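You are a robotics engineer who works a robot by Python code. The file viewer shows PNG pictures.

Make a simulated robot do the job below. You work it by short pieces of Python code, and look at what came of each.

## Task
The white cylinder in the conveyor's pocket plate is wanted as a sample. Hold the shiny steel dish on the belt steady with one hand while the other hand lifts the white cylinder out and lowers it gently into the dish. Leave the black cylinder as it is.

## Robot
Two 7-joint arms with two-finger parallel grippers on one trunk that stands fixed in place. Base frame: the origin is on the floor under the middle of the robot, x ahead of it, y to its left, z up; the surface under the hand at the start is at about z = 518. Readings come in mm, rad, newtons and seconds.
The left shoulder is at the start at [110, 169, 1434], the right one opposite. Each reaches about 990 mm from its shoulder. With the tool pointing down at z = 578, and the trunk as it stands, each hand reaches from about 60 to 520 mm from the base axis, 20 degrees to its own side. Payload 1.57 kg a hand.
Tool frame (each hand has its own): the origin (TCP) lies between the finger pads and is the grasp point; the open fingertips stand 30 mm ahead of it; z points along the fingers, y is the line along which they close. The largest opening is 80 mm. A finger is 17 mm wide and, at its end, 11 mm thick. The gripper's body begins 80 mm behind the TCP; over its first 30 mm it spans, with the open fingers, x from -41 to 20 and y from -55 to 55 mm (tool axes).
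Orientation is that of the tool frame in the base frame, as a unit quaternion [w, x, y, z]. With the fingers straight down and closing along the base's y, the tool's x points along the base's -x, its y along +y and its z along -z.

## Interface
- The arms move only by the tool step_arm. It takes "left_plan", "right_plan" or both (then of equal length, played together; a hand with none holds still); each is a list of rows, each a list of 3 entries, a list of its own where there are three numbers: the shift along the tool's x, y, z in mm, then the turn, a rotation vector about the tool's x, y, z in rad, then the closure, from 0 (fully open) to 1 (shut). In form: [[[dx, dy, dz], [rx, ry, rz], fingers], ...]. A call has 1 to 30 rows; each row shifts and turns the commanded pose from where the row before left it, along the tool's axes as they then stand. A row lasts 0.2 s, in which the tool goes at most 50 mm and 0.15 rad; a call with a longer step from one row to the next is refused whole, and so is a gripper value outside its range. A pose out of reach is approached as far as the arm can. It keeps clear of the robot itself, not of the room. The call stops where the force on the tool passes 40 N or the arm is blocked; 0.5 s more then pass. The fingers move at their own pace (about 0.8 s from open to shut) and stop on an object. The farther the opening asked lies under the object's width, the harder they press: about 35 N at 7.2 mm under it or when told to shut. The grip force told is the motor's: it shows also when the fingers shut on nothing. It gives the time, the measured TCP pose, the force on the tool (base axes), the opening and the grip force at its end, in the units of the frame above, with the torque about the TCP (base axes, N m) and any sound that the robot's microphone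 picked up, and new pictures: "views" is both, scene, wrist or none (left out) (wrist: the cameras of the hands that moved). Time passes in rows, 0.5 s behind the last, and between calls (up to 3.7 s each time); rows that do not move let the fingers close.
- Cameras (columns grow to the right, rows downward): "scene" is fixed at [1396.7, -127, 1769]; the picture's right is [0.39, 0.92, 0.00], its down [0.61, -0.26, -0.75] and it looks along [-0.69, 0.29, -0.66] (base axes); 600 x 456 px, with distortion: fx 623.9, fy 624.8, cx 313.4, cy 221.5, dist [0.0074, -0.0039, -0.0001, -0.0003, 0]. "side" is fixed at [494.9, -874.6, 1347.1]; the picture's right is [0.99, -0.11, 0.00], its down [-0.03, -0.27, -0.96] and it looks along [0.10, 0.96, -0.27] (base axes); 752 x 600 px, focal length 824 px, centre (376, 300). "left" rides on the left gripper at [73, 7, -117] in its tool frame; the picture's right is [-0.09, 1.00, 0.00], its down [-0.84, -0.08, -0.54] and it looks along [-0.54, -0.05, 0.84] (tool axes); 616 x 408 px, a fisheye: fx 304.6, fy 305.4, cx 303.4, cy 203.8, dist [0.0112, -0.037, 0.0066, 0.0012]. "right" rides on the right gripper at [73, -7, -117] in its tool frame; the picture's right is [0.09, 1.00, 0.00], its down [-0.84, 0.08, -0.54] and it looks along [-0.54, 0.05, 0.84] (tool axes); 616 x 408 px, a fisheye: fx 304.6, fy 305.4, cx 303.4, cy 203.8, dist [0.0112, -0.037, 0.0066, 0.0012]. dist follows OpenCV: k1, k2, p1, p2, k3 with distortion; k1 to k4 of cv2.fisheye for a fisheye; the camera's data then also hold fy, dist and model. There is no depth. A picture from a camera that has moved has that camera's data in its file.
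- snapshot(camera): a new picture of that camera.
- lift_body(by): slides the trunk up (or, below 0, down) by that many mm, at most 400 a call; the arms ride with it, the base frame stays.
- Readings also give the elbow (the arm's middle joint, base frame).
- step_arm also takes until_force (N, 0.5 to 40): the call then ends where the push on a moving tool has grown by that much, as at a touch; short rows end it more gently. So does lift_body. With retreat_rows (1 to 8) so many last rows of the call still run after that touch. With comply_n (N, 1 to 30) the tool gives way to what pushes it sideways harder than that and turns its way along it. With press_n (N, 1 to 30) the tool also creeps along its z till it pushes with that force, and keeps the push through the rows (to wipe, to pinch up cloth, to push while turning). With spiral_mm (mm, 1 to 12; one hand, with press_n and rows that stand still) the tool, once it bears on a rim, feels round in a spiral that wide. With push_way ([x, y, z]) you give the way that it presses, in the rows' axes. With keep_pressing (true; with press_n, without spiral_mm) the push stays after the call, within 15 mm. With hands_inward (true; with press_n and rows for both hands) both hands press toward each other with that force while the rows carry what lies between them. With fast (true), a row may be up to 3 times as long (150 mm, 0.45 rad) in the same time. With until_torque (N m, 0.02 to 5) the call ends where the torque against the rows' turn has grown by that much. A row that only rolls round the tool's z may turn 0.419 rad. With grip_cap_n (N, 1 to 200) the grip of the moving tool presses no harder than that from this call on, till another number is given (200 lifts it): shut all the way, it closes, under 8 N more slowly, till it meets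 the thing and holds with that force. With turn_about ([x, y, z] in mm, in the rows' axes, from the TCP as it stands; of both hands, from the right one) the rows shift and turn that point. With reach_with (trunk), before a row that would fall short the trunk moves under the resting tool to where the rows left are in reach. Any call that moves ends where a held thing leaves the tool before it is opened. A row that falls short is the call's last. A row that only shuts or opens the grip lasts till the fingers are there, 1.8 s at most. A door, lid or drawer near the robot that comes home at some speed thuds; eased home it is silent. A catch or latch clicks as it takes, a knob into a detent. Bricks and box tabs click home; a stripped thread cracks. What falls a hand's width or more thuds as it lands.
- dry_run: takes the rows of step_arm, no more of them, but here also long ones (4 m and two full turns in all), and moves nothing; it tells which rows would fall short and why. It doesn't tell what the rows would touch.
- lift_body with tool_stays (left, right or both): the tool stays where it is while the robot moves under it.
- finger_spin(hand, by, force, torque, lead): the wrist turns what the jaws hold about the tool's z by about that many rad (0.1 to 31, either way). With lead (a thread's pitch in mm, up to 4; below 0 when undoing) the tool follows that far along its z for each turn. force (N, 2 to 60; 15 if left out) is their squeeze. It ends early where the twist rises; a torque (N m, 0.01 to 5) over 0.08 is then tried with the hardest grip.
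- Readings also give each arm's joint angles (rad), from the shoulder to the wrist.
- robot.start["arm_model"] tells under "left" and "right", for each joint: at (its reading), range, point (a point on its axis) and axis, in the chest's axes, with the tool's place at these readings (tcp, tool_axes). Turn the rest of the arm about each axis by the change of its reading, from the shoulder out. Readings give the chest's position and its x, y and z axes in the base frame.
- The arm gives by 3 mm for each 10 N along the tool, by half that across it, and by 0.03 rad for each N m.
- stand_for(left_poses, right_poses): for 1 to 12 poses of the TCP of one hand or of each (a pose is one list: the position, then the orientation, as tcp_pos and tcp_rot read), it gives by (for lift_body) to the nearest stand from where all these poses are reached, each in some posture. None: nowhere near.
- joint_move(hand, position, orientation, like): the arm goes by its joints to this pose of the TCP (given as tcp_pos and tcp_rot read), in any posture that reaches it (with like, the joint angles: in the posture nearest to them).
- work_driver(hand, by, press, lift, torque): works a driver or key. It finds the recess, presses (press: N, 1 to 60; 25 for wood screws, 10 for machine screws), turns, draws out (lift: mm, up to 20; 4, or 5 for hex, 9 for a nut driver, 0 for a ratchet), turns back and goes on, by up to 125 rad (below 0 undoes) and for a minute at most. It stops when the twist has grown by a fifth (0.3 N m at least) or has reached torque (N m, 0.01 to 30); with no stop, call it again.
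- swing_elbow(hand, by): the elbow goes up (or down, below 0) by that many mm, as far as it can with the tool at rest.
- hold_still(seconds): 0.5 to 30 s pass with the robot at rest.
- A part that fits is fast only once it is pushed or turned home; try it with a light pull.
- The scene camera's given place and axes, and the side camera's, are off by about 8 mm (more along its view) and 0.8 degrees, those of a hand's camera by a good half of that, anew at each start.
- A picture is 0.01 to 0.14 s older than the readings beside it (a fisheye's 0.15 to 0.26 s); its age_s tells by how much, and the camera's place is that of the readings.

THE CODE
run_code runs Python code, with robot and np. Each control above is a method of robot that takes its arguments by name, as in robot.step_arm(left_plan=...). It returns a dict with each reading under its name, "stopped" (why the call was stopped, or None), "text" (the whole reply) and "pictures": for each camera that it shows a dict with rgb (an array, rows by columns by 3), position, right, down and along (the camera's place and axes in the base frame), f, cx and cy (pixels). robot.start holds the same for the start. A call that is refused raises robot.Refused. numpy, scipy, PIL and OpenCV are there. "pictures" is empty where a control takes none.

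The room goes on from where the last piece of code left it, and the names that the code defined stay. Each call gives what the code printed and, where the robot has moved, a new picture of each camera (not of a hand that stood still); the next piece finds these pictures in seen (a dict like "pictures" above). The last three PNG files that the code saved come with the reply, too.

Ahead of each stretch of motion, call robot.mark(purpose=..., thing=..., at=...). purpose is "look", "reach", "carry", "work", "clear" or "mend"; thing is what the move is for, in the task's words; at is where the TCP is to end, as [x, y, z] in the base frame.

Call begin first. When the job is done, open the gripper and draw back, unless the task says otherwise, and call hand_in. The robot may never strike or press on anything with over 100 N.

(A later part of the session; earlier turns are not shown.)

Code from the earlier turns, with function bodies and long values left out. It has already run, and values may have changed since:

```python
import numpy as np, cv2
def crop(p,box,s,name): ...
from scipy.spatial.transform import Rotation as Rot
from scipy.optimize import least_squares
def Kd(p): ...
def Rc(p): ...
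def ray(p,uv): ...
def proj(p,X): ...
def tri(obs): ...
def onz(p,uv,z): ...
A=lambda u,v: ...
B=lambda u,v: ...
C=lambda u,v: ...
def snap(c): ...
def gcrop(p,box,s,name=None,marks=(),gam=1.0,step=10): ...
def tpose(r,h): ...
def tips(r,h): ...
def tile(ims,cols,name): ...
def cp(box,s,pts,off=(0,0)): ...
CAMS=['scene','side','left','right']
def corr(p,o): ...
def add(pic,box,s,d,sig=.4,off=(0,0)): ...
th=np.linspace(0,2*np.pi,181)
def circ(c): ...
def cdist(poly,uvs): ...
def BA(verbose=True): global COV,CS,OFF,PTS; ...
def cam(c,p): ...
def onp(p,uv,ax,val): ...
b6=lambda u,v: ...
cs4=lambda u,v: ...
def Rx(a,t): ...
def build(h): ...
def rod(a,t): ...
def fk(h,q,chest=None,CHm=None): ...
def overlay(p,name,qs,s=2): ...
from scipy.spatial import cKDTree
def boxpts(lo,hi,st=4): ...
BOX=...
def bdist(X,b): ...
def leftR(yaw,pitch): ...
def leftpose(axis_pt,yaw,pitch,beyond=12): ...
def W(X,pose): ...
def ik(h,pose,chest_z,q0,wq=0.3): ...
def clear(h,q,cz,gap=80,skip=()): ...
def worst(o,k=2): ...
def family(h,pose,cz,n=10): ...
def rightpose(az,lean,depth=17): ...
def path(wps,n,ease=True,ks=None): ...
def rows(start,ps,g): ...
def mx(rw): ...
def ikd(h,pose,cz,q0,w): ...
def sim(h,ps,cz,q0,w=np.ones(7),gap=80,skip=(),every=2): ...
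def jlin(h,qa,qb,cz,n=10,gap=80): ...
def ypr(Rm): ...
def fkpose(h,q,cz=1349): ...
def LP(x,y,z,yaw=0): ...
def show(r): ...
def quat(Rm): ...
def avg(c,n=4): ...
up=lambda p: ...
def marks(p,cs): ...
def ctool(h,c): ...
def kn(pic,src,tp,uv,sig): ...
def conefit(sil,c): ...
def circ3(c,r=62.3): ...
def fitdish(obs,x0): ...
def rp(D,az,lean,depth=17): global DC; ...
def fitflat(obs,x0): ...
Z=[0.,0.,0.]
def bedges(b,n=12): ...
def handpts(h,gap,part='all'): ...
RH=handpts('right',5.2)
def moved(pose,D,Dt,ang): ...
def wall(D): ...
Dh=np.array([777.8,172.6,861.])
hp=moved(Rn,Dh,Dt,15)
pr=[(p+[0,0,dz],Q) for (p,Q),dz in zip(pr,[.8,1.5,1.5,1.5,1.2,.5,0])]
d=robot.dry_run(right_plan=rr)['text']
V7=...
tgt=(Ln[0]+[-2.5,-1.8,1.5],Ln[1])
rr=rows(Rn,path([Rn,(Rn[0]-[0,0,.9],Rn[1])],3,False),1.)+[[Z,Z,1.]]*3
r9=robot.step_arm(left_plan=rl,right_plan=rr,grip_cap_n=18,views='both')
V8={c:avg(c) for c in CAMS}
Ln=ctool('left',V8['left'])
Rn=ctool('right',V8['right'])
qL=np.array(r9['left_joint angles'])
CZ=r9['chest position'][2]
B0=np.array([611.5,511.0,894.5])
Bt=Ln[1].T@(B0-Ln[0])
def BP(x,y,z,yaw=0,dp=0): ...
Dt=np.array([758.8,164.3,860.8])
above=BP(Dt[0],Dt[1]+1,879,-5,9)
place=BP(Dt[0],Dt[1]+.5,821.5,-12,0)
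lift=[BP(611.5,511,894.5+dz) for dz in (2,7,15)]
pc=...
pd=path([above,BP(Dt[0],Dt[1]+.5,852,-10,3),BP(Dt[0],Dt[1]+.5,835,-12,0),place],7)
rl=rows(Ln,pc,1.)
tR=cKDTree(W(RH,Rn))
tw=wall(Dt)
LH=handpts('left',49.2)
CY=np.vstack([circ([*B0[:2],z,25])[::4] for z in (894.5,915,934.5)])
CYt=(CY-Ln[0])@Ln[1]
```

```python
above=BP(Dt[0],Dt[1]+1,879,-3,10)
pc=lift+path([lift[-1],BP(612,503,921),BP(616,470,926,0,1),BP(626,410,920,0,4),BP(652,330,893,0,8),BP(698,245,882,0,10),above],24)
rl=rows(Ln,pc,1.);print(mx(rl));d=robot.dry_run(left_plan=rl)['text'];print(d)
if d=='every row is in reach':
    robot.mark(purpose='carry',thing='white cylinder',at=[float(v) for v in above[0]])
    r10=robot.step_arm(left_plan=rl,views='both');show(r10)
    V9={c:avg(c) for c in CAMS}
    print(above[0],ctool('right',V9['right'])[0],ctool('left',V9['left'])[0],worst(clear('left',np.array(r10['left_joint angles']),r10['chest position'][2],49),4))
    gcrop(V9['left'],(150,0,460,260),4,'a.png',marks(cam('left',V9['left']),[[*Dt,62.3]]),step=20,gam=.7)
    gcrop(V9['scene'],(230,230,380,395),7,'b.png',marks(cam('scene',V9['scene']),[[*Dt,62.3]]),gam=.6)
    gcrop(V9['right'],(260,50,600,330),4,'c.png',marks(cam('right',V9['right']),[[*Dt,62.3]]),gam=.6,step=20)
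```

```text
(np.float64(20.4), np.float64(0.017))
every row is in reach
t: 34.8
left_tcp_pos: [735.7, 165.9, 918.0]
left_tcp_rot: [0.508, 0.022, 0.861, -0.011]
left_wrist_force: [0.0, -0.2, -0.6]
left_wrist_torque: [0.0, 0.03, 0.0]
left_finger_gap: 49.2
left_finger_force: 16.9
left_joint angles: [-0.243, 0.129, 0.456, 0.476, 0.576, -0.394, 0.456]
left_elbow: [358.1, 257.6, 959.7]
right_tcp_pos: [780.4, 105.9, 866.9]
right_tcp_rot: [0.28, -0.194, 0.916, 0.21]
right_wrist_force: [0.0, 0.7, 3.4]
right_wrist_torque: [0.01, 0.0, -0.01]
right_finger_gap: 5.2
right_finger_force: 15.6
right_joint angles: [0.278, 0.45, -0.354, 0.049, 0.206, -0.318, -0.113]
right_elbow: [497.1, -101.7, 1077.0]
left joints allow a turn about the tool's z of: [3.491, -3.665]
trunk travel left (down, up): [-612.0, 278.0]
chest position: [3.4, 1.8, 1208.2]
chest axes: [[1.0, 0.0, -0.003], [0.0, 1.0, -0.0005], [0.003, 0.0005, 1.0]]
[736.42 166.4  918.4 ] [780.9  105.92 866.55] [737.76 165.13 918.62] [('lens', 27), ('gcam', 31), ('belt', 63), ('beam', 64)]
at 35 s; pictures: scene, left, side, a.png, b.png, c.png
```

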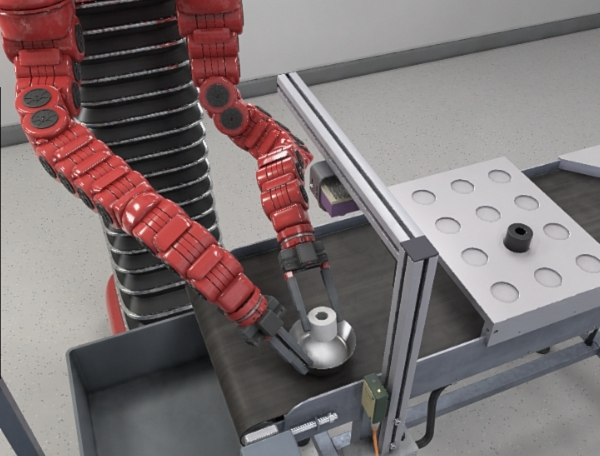

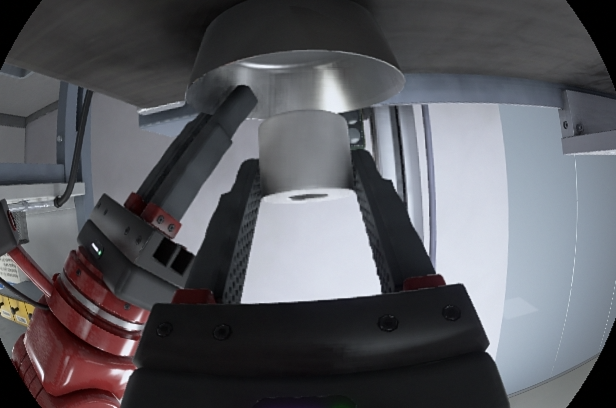

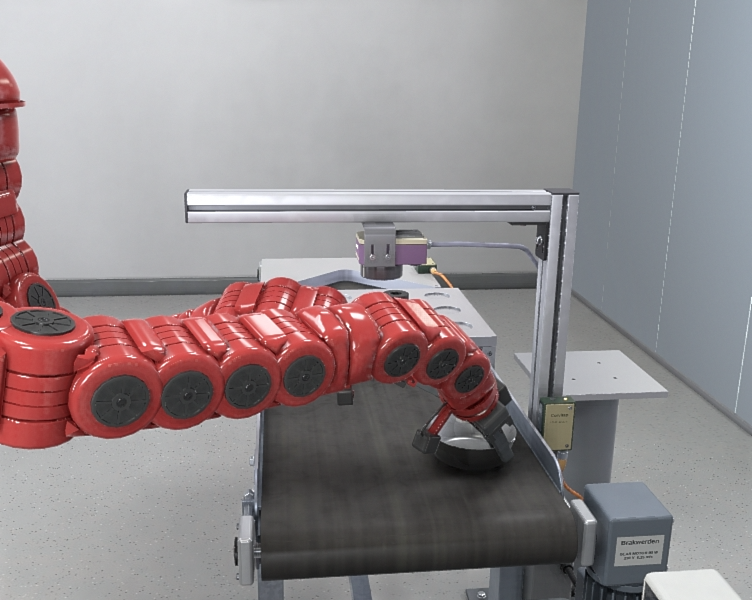

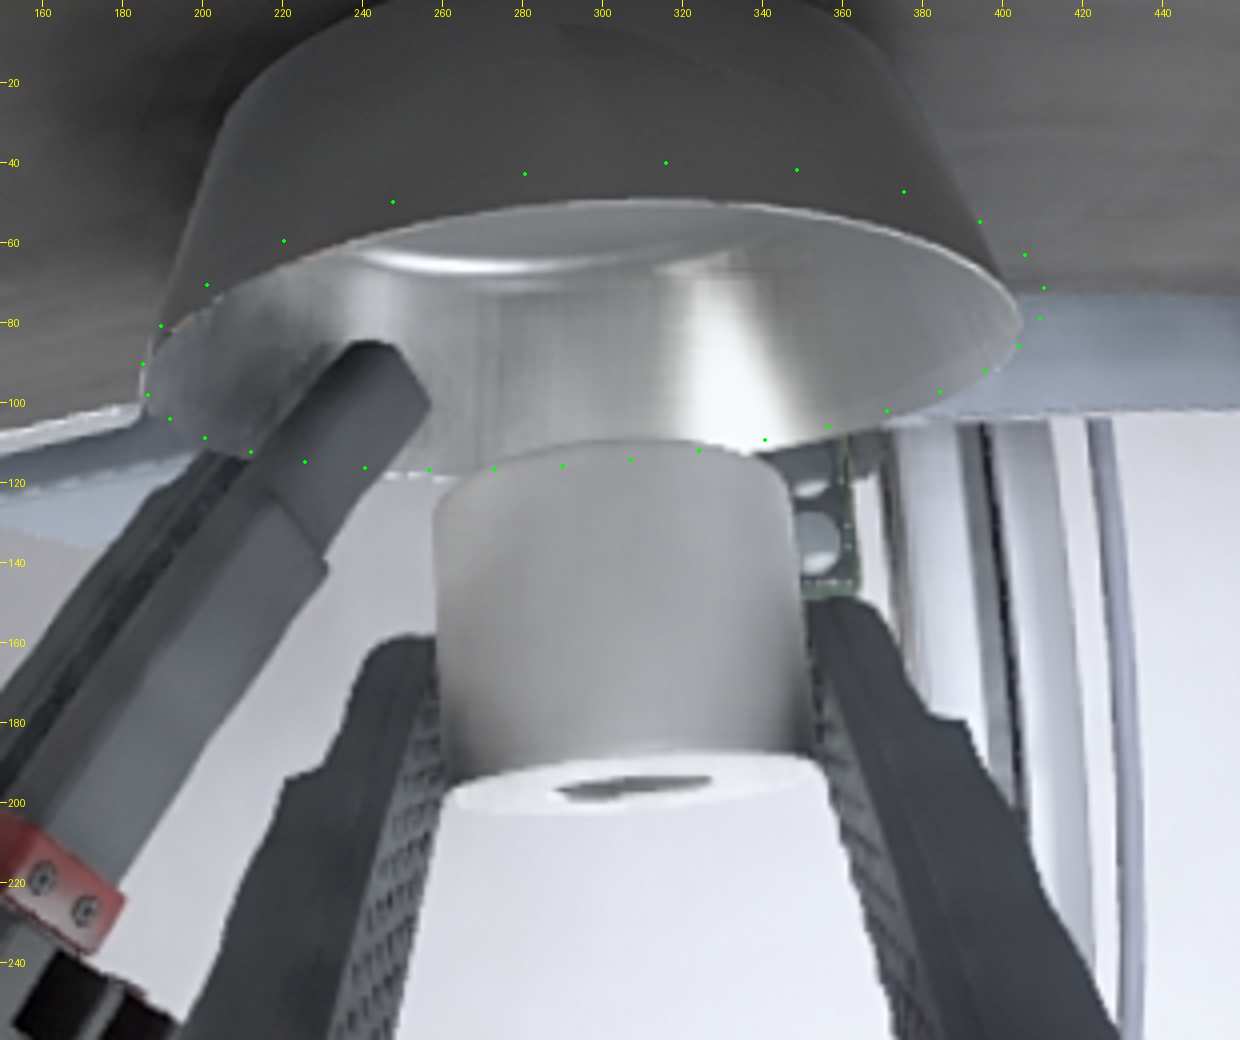

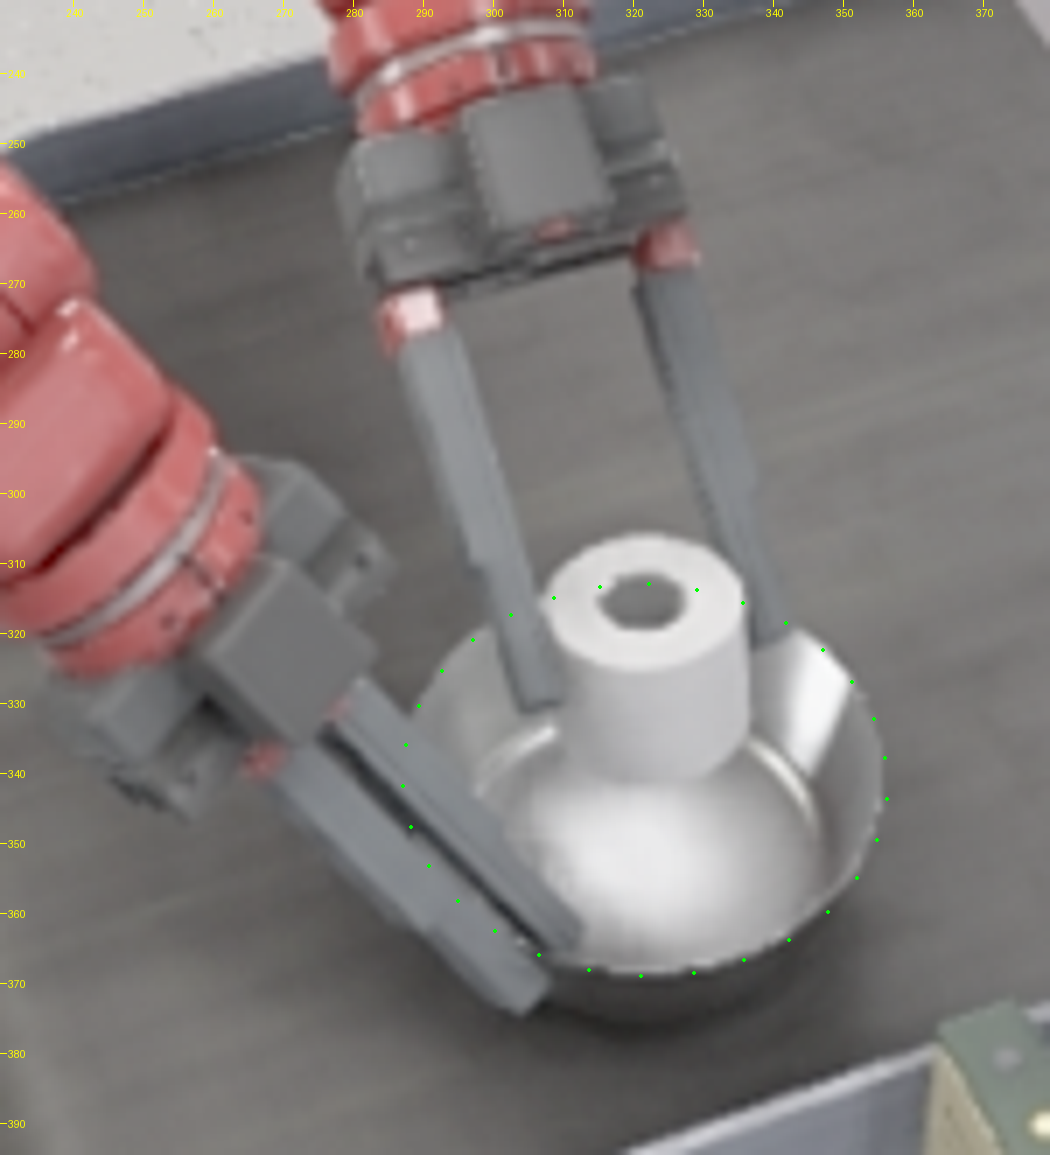

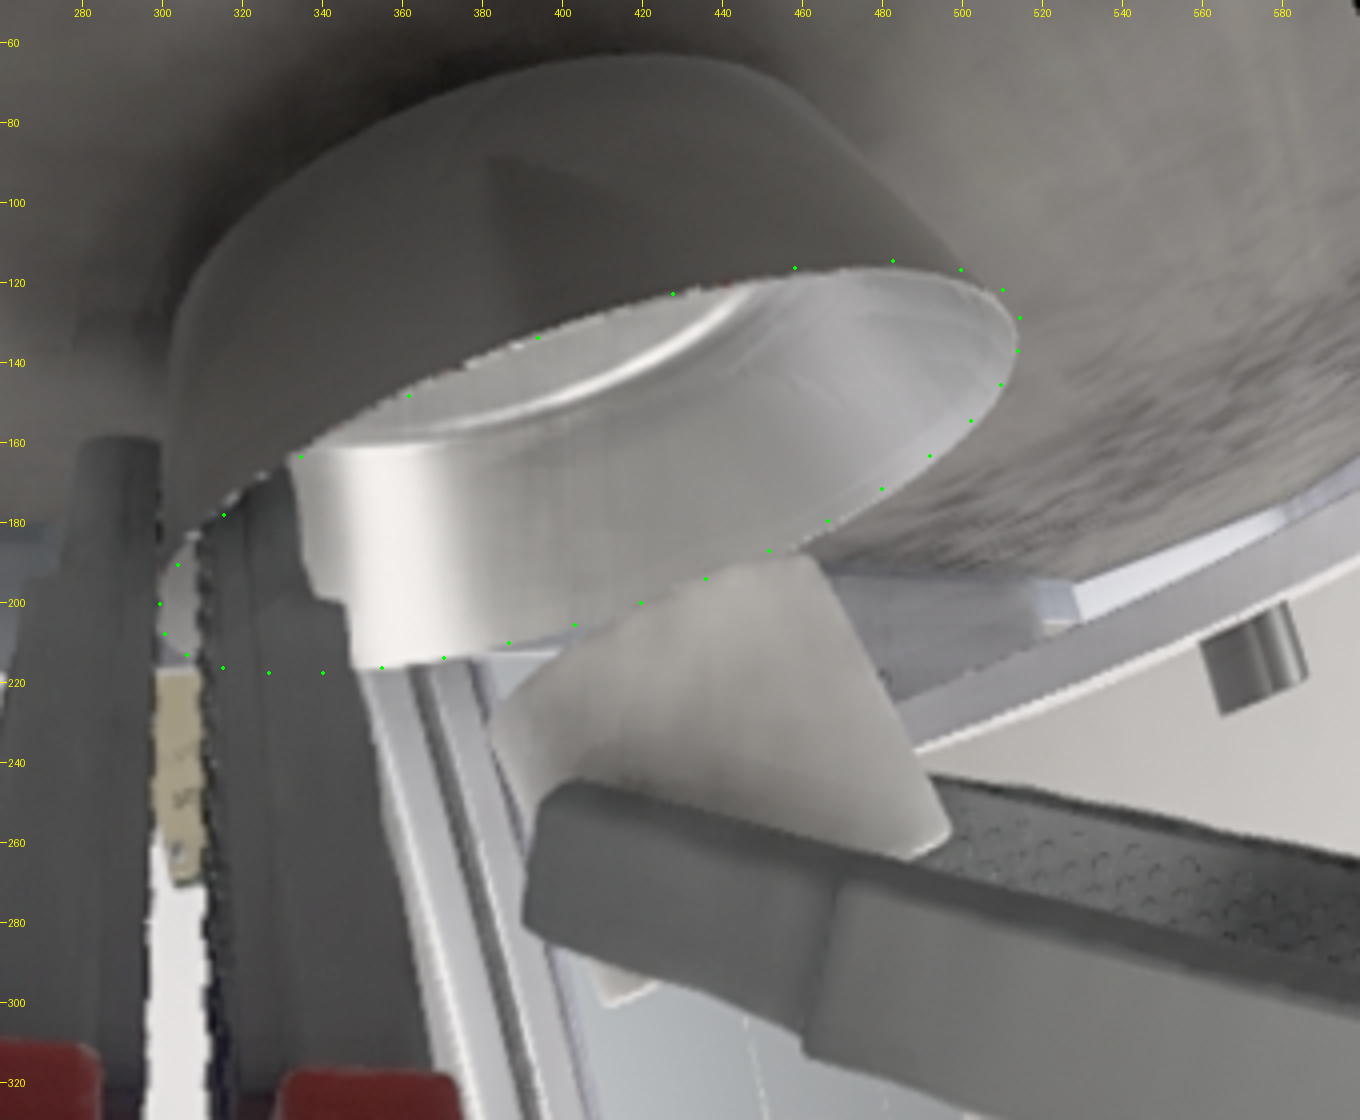

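```python
pL=cam('left',V9['left']);Lc=ctool('left',V9['left']);Rn=ctool('right',V9['right'])
uv=cp((150,0),4,[(141,385),(170,332),(260,277),(380,236),(520,207),(640,199),(780,206),(900,235),(985,277),(1022,322),(1000,364),(920,404),(830,436),(440,479),(390,477),(200,445),(155,418)])
DL=fitflat([(pL,uv)],Dt);fitdish([(pL,uv)],[*DL,0,0])
uvS=cp((230,230),7,[(420,705),(475,635),(800,630),(860,695),(884,765),(872,845),(820,912),(730,960),(640,973)])
DS=fitflat([(cam('scene',V9['scene']),uvS)],Dt)
uvR=cp((260,50),4,[(290,455),(400,397),(520,340),(680,291),(870,267),(980,283),(1018,335),(1000,400),(940,465),(830,535),(560,632),(400,665),(160,600)])
DRr=fitflat([(cam('right',V9['right']),uvR)],Dt)
# cylinder: base centre and tilt, from all three cameras
def cyl(x,h,r=24.8):
    Q=Rot.from_rotvec([x[3],x[4],0]).as_matrix();return x[:3]+np.stack([r*np.cos(th),r*np.sin(th),h+0*th],1)@Q.T
obsL=[(pL,1,cp((150,0),4,[(443,800),(500,776),(600,760),(720,751),(800,757),(828,772),(760,795),(640,810),(520,813)])),(pL,0,cp((150,0),4,[(440,500),(500,462),(620,440),(720,447),(775,470)]))]
obsS=[(cam('scene',V9['scene']),1,cp((230,230),7,[(543,605),(575,553),(645,533),(715,552),(743,598),(715,648),(643,670),(572,652)])),(cam('scene',V9['scene']),0,cp((230,230),7,[(600,770),(660,783),(720,765)]))]
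for nm,ob in (('left',obsL),('both',obsL+obsS)):
    f=lambda x:np.concatenate([cdist(proj(p,cyl(x,x[5]*k)),u) for p,k,u in ob]+[[(x[5]-39.5)/1.]])
    s=least_squares(f,[759,165,879,0,-.17,39.5],x_scale=[1,1,1,.01,.01,1]);print(nm,s.x[:3],np.degrees(s.x[3:5]),s.x[5],s.fun.std().round(2),'in tool',Lc[1].T@(s.x[:3]-Lc[0]))
print('model',Lc[0]+Lc[1]@Bt)
gcrop(V9['right'],(360,160,520,320),6,'a.png',np.vstack([proj(cam('right',V9['right']),cyl(s.x,h)[::6]) for h in (0,s.x[5])]),gam=.6)
```

```text
flat dish [764.52 161.49 861.48] rms 0.98
dish [763.79 161.57 861.57] tilt deg [0.86 0.29] rms 0.47
flat dish [755.06 165.69 856.82] rms 0.11
flat dish [758.9  163.04 861.32] rms 1.45
left [758.63 164.61 882.69] [ -0.2  -10.44] 38.16818288813864 0.54 in tool [21.35  0.34 35.65]
both [758.27 164.78 882.76] [ -0.13 -10.33] 38.060118898049886 0.52 in tool [21.46  0.49 35.29]
model [760.29 164.24 879.3 ]
at 35 s; pictures: a.png
```

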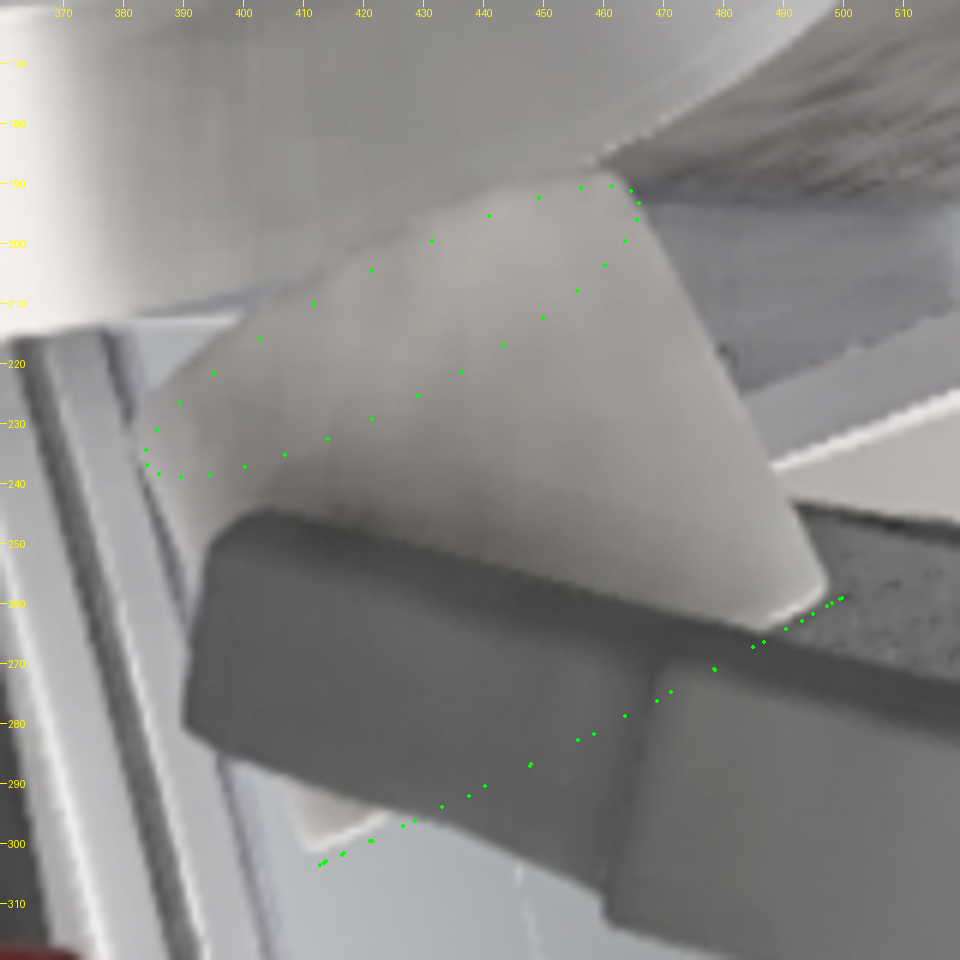

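```python
Bc=np.array([758.6,164.7,882.0]);Bt2=Lc[1].T@(Bc-Lc[0])
hs=[880,876,871,866,861,856,851,846,841,837,833.5,830.5,828.5,827,825.8,824.8,823.8,822.8,821.8,820.8,819.8,818.8,817.8]
ty=Lc[1][:,1]
def DP(h):
    k=np.clip((882-h)/(882-829.),0,1);Q=Rx([0,0,1],np.radians(-6.5*k))@Rx(ty,np.radians(10.3)*k**1.15)@Lc[1]
    return np.array([Bc[0]+1.2*k,Bc[1]-.8*k,h])-Q@Bt2,Q
pd=[DP(h) for h in hs];print(ypr(Lc[1]),ypr(pd[-1][1]),pd[-5][0])
qL=np.array(r10['left_joint angles']);CZ=r10['chest position'][2]
sim('left',pd,CZ,qL,gap=49,every=3)
tR=cKDTree(W(RH,Rn));tw=wall(np.array([759.5,163,861]))
print([(round(tR.query(W(LH,p))[0].min()),round(tw.query(W(LH,p))[0].min())) for p in pd[::2]])
X=W(handpts('left',56),pd[-5]);print('opened',tR.query(X)[0].min(),tw.query(X)[0].min())
rl=rows(Lc,pd,1.);d=robot.dry_run(left_plan=rl)['text'];print(d,mx(rl))
if d=='every row is in reach':
    robot.mark(purpose='carry',thing='white cylinder',at=[float(v) for v in pd[-5][0]])
    r11=robot.step_arm(left_plan=rl,until_force=2.5,views='both');show(r11);print(r11['stopped'])
    V10={c:avg(c) for c in CAMS};Lz=ctool('left',V10['left']);print('base',Lz[0]+Lz[1]@Bt2,tpose(r11,'left')[0]+Lz[1]@Bt2)
    gcrop(V10['left'],(150,40,460,280),4,'a.png',step=20,gam=.7)
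    gcrop(V10['scene'],(250,260,380,395),8,'b.png',marks(cam('scene',V10['scene']),[[*Dt,62.3]]),gam=.7)
    gcrop(V10['right'],(260,50,600,300),4,'c.png',gam=.6,step=20)
```

```text
(-3, 61, 0) (-9, 51, 0) [745.93 165.56 861.56]
0 [738. 165. 917.] [-0.26  0.13  0.45  0.47  0.58 -0.39  0.44] 0 [360. 255. 959.] [('lens', 27), ('gcam', 29)]
3 [740. 165. 904.] [-0.26  0.14  0.45  0.45  0.63 -0.39  0.37] 0 [363. 256. 958.] [('lens', 24), ('gcam', 29)]
6 [742. 166. 889.] [-0.27  0.15  0.44  0.43  0.69 -0.39  0.28] 0 [369. 255. 958.] [('lens', 19), ('gcam', 29)]
9 [745. 166. 876.] [-0.28  0.16  0.44  0.42  0.73 -0.4   0.2 ] 0 [376. 252. 958.] [('lens', 16), ('gcam', 29)]
12 [746. 166. 868.] [-0.29  0.16  0.43  0.4   0.74 -0.4   0.15] 0 [380. 250. 958.] [('lens', 15), ('belt', 23)]
15 [746. 166. 865.] [-0.29  0.16  0.43  0.4   0.74 -0.4   0.15] 0 [379. 250. 956.] [('lens', 18), ('belt', 20)]
18 [746. 166. 862.] [-0.29  0.16  0.43  0.4   0.74 -0.4   0.14] 0 [379. 250. 955.] [('belt', 17), ('lens', 21)]
21 [746. 166. 859.] [-0.3   0.16  0.43  0.4   0.74 -0.39  0.14] 0 [378. 249. 953.] [('belt', 14), ('lens', 23)]
22 [746. 166. 858.] [-0.3   0.16  0.43  0.4   0.74 -0.39  0.14] 0 [378. 249. 953.] [('belt', 13), ('lens', 24)]
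[(17, 42), (16, 35), (13, 29), (9, 25), (10, 20), (8, 16), (7, 14), (7, 12), (7, 11), (8, 10), (9, 9), (10, 7)]
opened 7.848343957481776 7.7810090845468824
every row is in reach (np.float64(4.8), np.float64(0.021))
t: 38.9
left_tcp_pos: [744.7, 166.9, 865.0]
left_tcp_rot: [0.426, 0.075, 0.901, -0.032]
left_wrist_force: [0.4, -0.1, 0.9]
left_wrist_torque: [0.02, -0.03, 0.0]
left_finger_gap: 49.2
left_finger_force: 16.6
left_joint angles: [-0.272, 0.159, 0.429, 0.412, 0.742, -0.407, 0.155]
left_elbow: [381.7, 252.1, 954.3]
right_tcp_pos: [780.2, 106.1, 867.0]
right_tcp_rot: [0.279, -0.195, 0.917, 0.21]
right_wrist_force: [0.6, 0.8, 3.4]
right_wrist_torque: [-0.02, 0.0, 0.04]
right_finger_gap: 5.3
right_finger_force: 15.6
right_joint angles: [0.276, 0.452, -0.353, 0.047, 0.206, -0.318, -0.112]
right_elbow: [494.3, -101.3, 1075.2]
left joints allow a turn about the tool's z of: [3.142, -3.665]
trunk travel left (down, up): [-608.0, 282.0]
chest position: [3.2, 1.8, 1208.2]
chest axes: [[1.0, 0.0, -0.0028], [0.0, 1.0, -0.0005], [0.0028, 0.0005, 1.0]]
stopped in row 18 (left hand): the force on the tool changed by as much as was asked; the commanded pose now lies on the row's line, as far along as the tool got
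stopped in row 18 (left hand): the force on the tool changed by as much as was asked; the commanded pose now lies on the row's line, as far along as the tool got
base [758.64 163.93 826.25] [758.44 165.29 825.2 ]
at 39 s; pictures: scene, left, side, a.png, b.png, c.png
```

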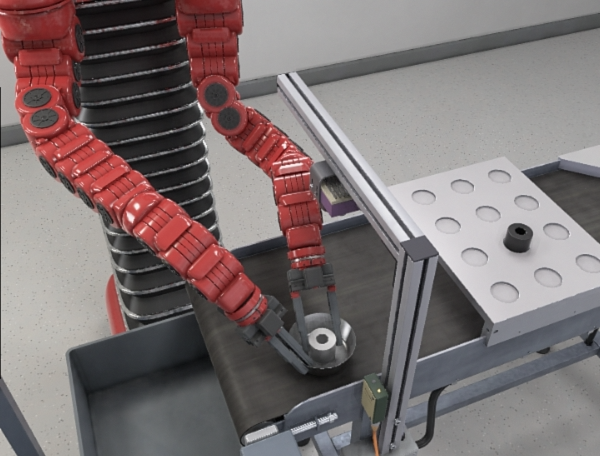

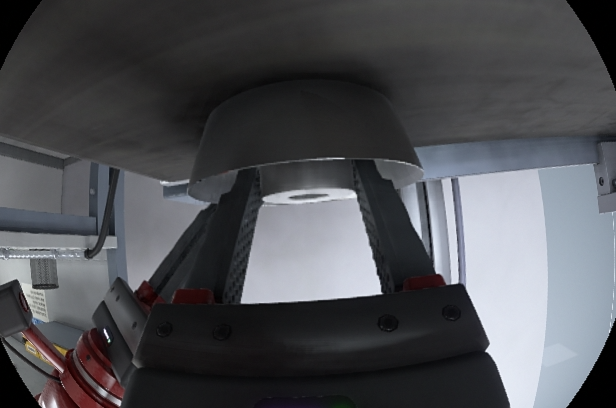

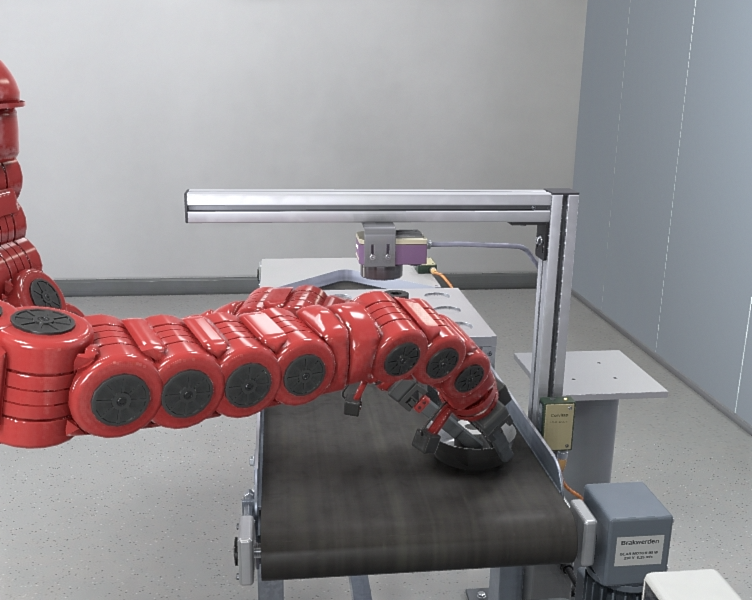

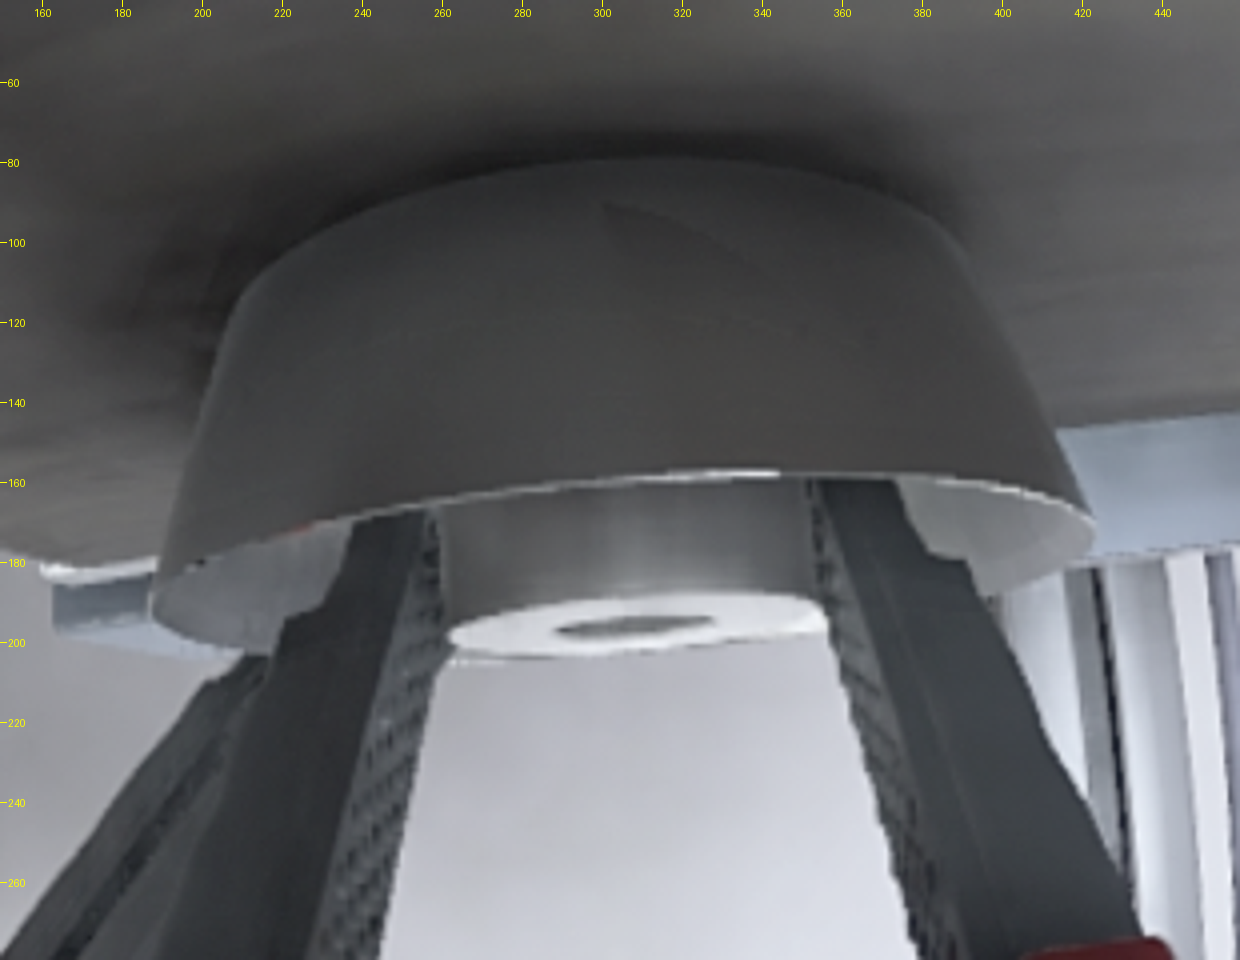

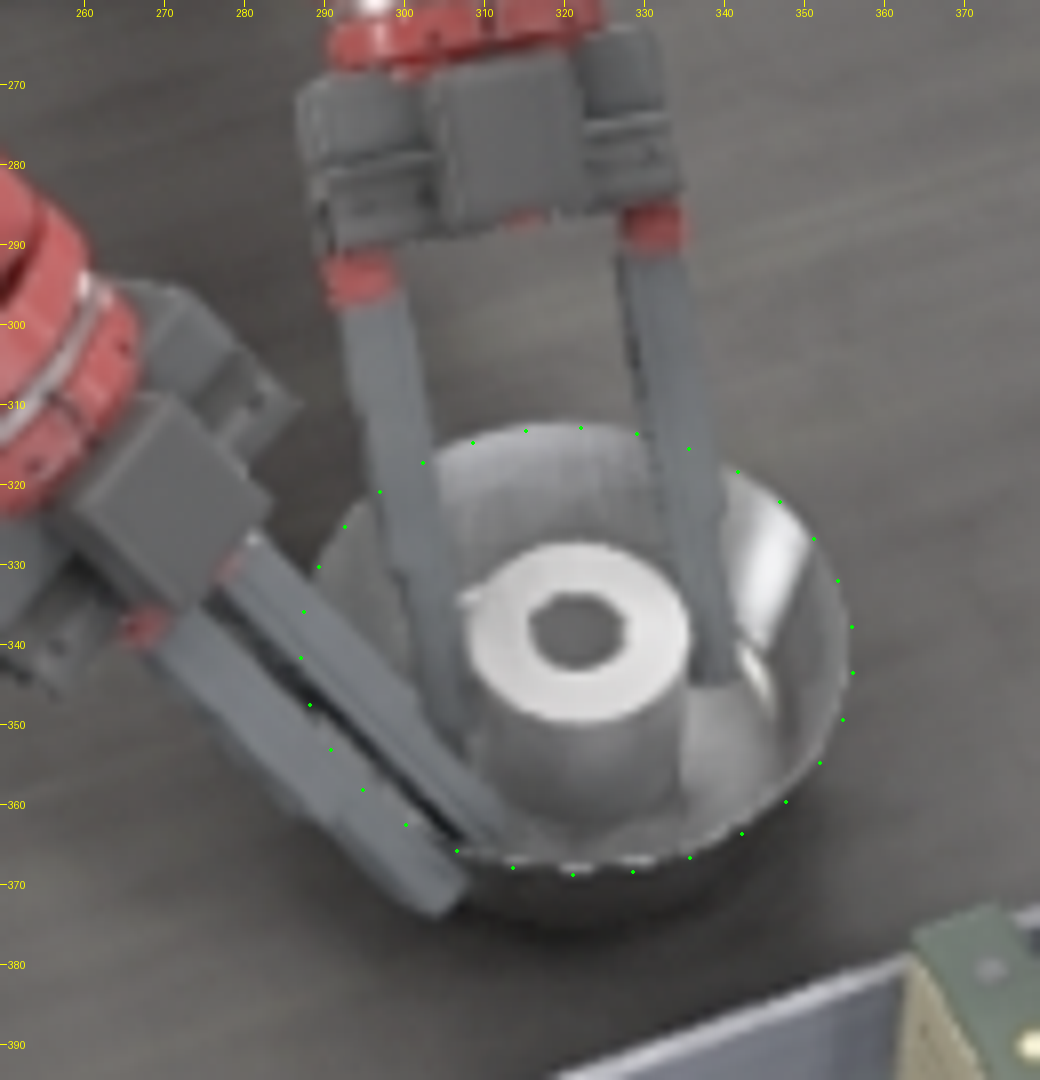

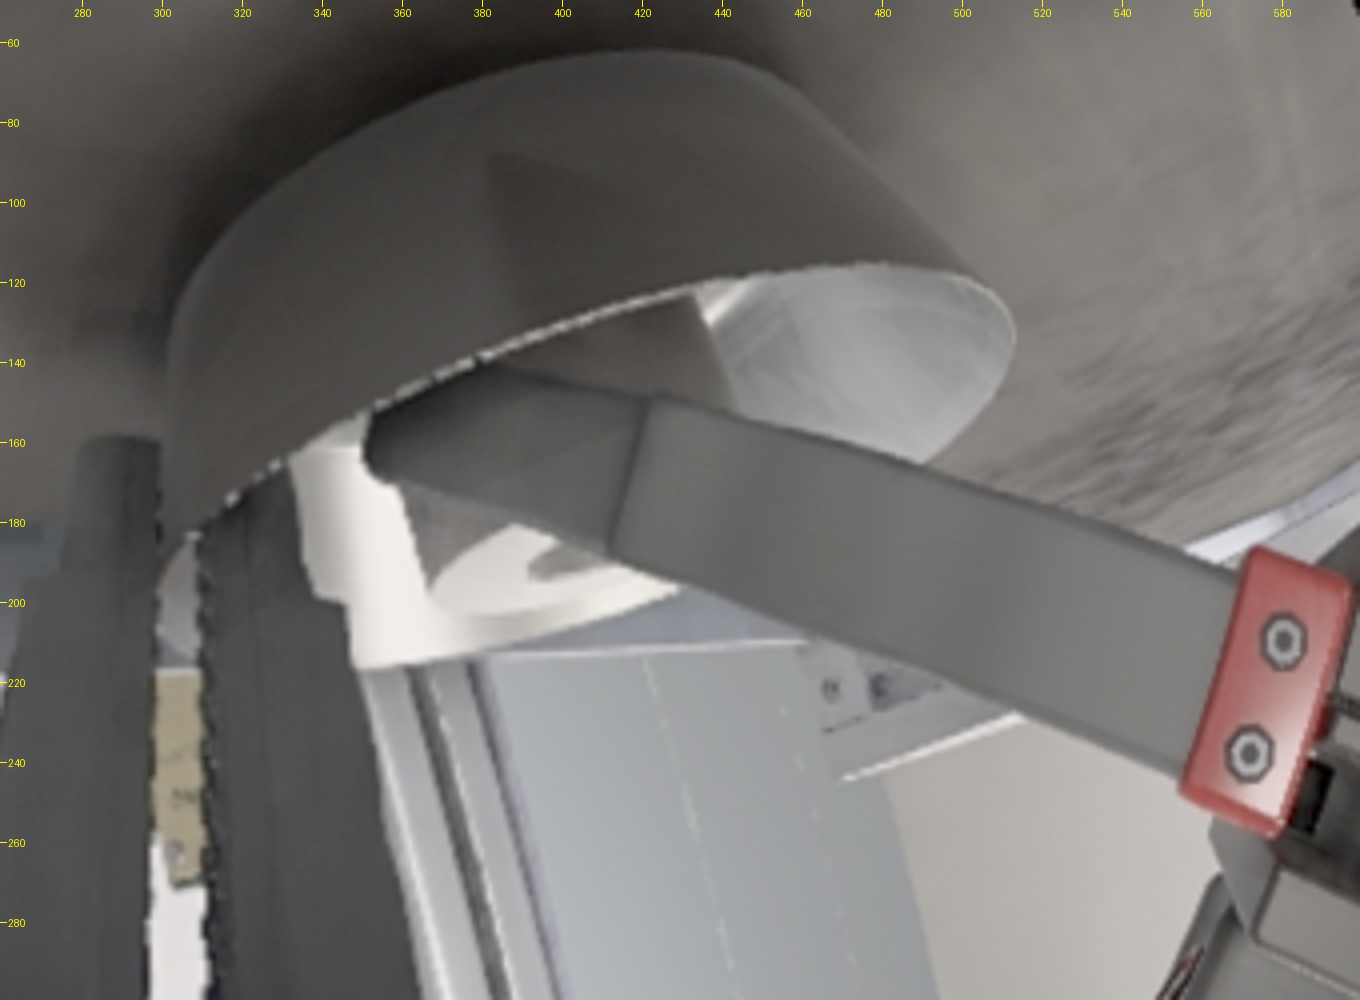

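```python
Lc=ctool('left',V10['left']);Rn=ctool('right',V10['right']);zt=Lc[1][:,2]
w1=(Lc[0]-zt*22+[0,0,3],Lc[1]);w2=(Lc[0]-zt*62+[0,-2,6],leftR(-7,54));w3=(np.array([612,175,940.]),leftR(-2,54))
pl=path([Lc,w1,w2,w3],12);cl=[.29]*5+[.25,.15,.05,0,0,0,0]
qL=np.array(r11['left_joint angles']);sim('left',pl,r11['chest position'][2],qL,gap=70,every=2)
tR=cKDTree(W(RH,Rn));CYw=np.vstack([circ([758.6,164,z,25]) for z in np.linspace(825,864,9)]);tc=cKDTree(CYw)
print([(round(tR.query(X)[0].min()),round(tw.query(X)[0].min()),round(tc.query(X)[0].min())) for X in [W(handpts('left',80*(1-c)),p) for p,c in zip(pl,cl)]])
rl=[[Z,Z,.29]]+rows(Lc,pl,cl);d=robot.dry_run(left_plan=rl)['text'];print(d,mx(rl))
if d=='every row is in reach':
    robot.mark(purpose='clear',thing='white cylinder',at=[float(v) for v in w3[0]])
    r12=robot.step_arm(left_plan=rl,views='both');show(r12)
    V11={c:avg(c) for c in CAMS}
    gcrop(V11['scene'],(250,260,380,395),8,'b.png',marks(cam('scene',V11['scene']),[[*Dt,62.3]]),gam=.7)
    gcrop(V11['right'],(260,50,600,300),4,'c.png',gam=.6,step=20)
```

```text
0 [743. 166. 868.] [-0.27  0.16  0.43  0.41  0.74 -0.41  0.15] 0 [378. 252. 958.] [('lens', 15), ('belt', 23)]
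2 [728. 168. 883.] [-0.21  0.16  0.43  0.44  0.77 -0.43  0.2 ] 0 [370. 263. 963.] [('lens', 11), ('gcam', 21)]
4 [703. 171. 908.] [-0.11  0.14  0.43  0.51  0.75 -0.45  0.33] 0 [349. 276. 965.] [('lens', 24), ('gcam', 31)]
6 [673. 173. 924.] [-0.    0.12  0.42  0.56  0.74 -0.49  0.43] 0 [333. 284. 968.] [('beam', 32), ('lens', 36)]
8 [638. 174. 936.] [ 0.11  0.11  0.38  0.63  0.73 -0.54  0.51] 0 [315. 287. 967.] [('beam', 23), ('lens', 44)]
10 [615. 175. 940.] [ 0.14  0.13  0.63  0.65  1.06 -0.47  0.82] 7 [ 297.  326. 1028.] [('beam', 9), ('lens', 50)]
11 [612. 175. 940.] [ 0.15  0.13  0.63  0.65  1.08 -0.47  0.82] 10 [ 297.  327. 1029.] [('beam', 8), ('lens', 50)]
[(6, 10, 3), (11, 11, 3), (14, 15, 4), (23, 17, 14), (29, 23, 29), (32, 31, 44), (30, 41, 61), (34, 55, 79), (47, 70, 96), (59, 81, 108), (66, 88, 115), (68, 90, 117)]
left hand would fall short: row 11, 12 (row 11: joint 3, 4 at its end (1 is at the shoulder); short by 4.0 mm and 0.0 rad; the last pose is in reach with the trunk moved by 50.0 mm; with reach_with the robot looks for a place from which the rows are in reach) (np.float64(19.1), np.float64(0.04))
at 39 s; pictures: scene, side
```

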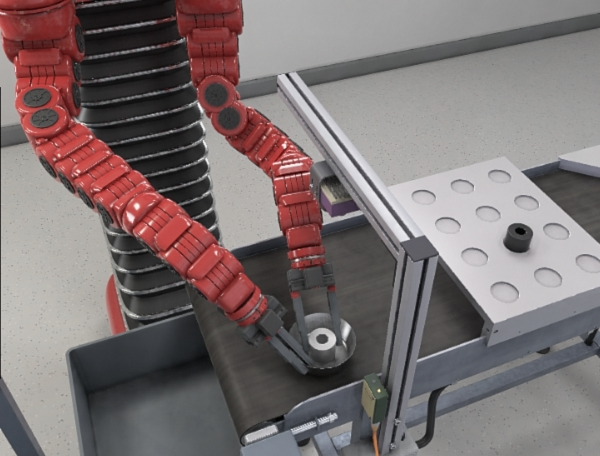

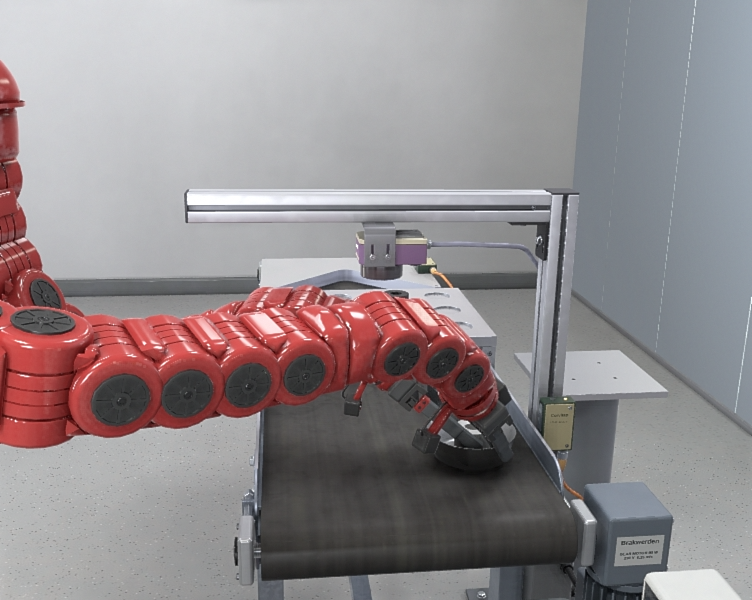

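```python
w1=(Lc[0]-zt*20+[0,0,3],leftR(-8.5,53));w2=(Lc[0]-zt*58+[0,0,8],leftR(-6,57));w3=(np.array([668,205,922.]),leftR(-3,58));w4=(np.array([642,280,925.]),leftR(0,58))
pl=path([Lc,w1,w2,w3,w4],13);cl=[.29]*5+[.25,.15,.05,0,0,0,0,0]
sim('left',pl,r11['chest position'][2],qL,gap=70,every=1)
cs_=[(round(tR.query(X)[0].min()),round(tw.query(X)[0].min()),round(tc.query(X)[0].min())) for X in [W(handpts('left',80*(1-c)),p) for p,c in zip(pl,cl)]];print(cs_)
rl=[[Z,Z,.29]]+rows(Lc,pl,cl);d=robot.dry_run(left_plan=rl)['text'];print(d,mx(rl))
if d=='every row is in reach' and min(c[1] for c in cs_)>=7:
    robot.mark(purpose='clear',thing='white cylinder',at=[float(v) for v in w4[0]])
    r12=robot.step_arm(left_plan=rl,views='both');show(r12)
    V11={c:avg(c) for c in CAMS}
    gcrop(V11['scene'],(250,260,380,395),8,'b.png',marks(cam('scene',V11['scene']),[[*Dt,62.3]]),gam=.7)
    gcrop(V11['right'],(260,50,600,300),4,'c.png',gam=.6,step=20)
```

```text
0 [743. 166. 868.] [-0.27  0.16  0.43  0.41  0.74 -0.41  0.15] 0 [378. 252. 957.] [('lens', 16), ('belt', 23)]
1 [738. 167. 874.] [-0.25  0.15  0.43  0.42  0.74 -0.41  0.19] 0 [372. 257. 957.] [('lens', 17), ('belt', 29)]
2 [728. 168. 883.] [-0.21  0.14  0.44  0.45  0.74 -0.41  0.24] 0 [363. 263. 957.] [('lens', 21), ('gcam', 31)]
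3 [715. 170. 898.] [-0.16  0.13  0.44  0.48  0.72 -0.42  0.32] 0 [351. 271. 957.] [('lens', 28), ('gcam', 35)]
4 [702. 172. 910.] [-0.11  0.12  0.44  0.51  0.7  -0.43  0.38] 0 [340. 277. 958.] [('lens', 33), ('gcam', 40)]
5 [687. 181. 917.] [-0.04  0.11  0.43  0.54  0.7  -0.44  0.42] 0 [328. 285. 958.] [('lens', 37), ('gcam', 46)]
6 [673. 197. 921.] [ 0.04  0.1   0.43  0.57  0.71 -0.45  0.44] 0 [315. 297. 958.] [('lens', 40), ('beam', 46)]
7 [663. 214. 923.] [ 0.11  0.1   0.43  0.58  0.74 -0.45  0.44] 0 [304. 307. 958.] [('lens', 43), ('beam', 45)]
8 [654. 232. 924.] [ 0.18  0.1   0.43  0.59  0.77 -0.45  0.43] 0 [293. 317. 958.] [('beam', 44), ('lens', 46)]
9 [647. 252. 925.] [ 0.24  0.1   0.43  0.59  0.81 -0.45  0.41] 0 [283. 328. 959.] [('beam', 43), ('lens', 50)]
10 [644. 267. 925.] [ 0.28  0.1   0.43  0.59  0.84 -0.44  0.38] 0 [277. 336. 959.] [('beam', 43), ('lens', 51)]
11 [642. 277. 925.] [ 0.3   0.1   0.44  0.59  0.86 -0.44  0.36] 0 [273. 340. 960.] [('beam', 44), ('lens', 52)]
12 [642. 280. 925.] [ 0.31  0.1   0.44  0.58  0.87 -0.44  0.36] 0 [272. 342. 960.] [('beam', 45), ('lens', 52)]
[(6, 10, 3), (10, 11, 3), (13, 15, 4), (22, 19, 15), (30, 26, 30), (40, 32, 42), (53, 37, 54), (66, 42, 63), (84, 48, 71), (104, 56, 82), (120, 63, 91), (130, 68, 96), (133, 69, 98)]
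every row is in reach (np.float64(22.2), np.float64(0.042))
t: 42.5
left_tcp_pos: [640.8, 280.9, 924.9]
left_tcp_rot: [0.486, 0.0, 0.874, -0.001]
left_wrist_force: [-0.3, 0.5, -0.2]
left_wrist_torque: [-0.01, 0.0, 0.01]
left_finger_gap: 79.9
left_finger_force: 0.0
left_joint angles: [0.323, 0.099, 0.45, 0.588, 0.885, -0.436, 0.374]
left_elbow: [269.2, 345.2, 964.5]
right_tcp_pos: [780.3, 106.0, 867.0]
right_tcp_rot: [0.279, -0.196, 0.916, 0.21]
right_wrist_force: [0.3, 0.7, 0.2]
right_wrist_torque: [-0.06, 0.04, 0.03]
right_finger_gap: 5.2
right_finger_force: 16.0
right_joint angles: [0.274, 0.452, -0.353, 0.047, 0.208, -0.318, -0.113]
right_elbow: [494.3, -101.3, 1075.2]
left joints allow a turn about the tool's z of: [3.491, -4.014]
trunk travel left (down, up): [-608.0, 282.0]
chest position: [3.0, 2.0, 1208.1]
chest axes: [[1.0, 0.0, -0.0026], [0.0, 1.0, -0.0007], [0.0026, 0.0007, 1.0]]
at 43 s; pictures: scene, left, side, b.png, c.png
```

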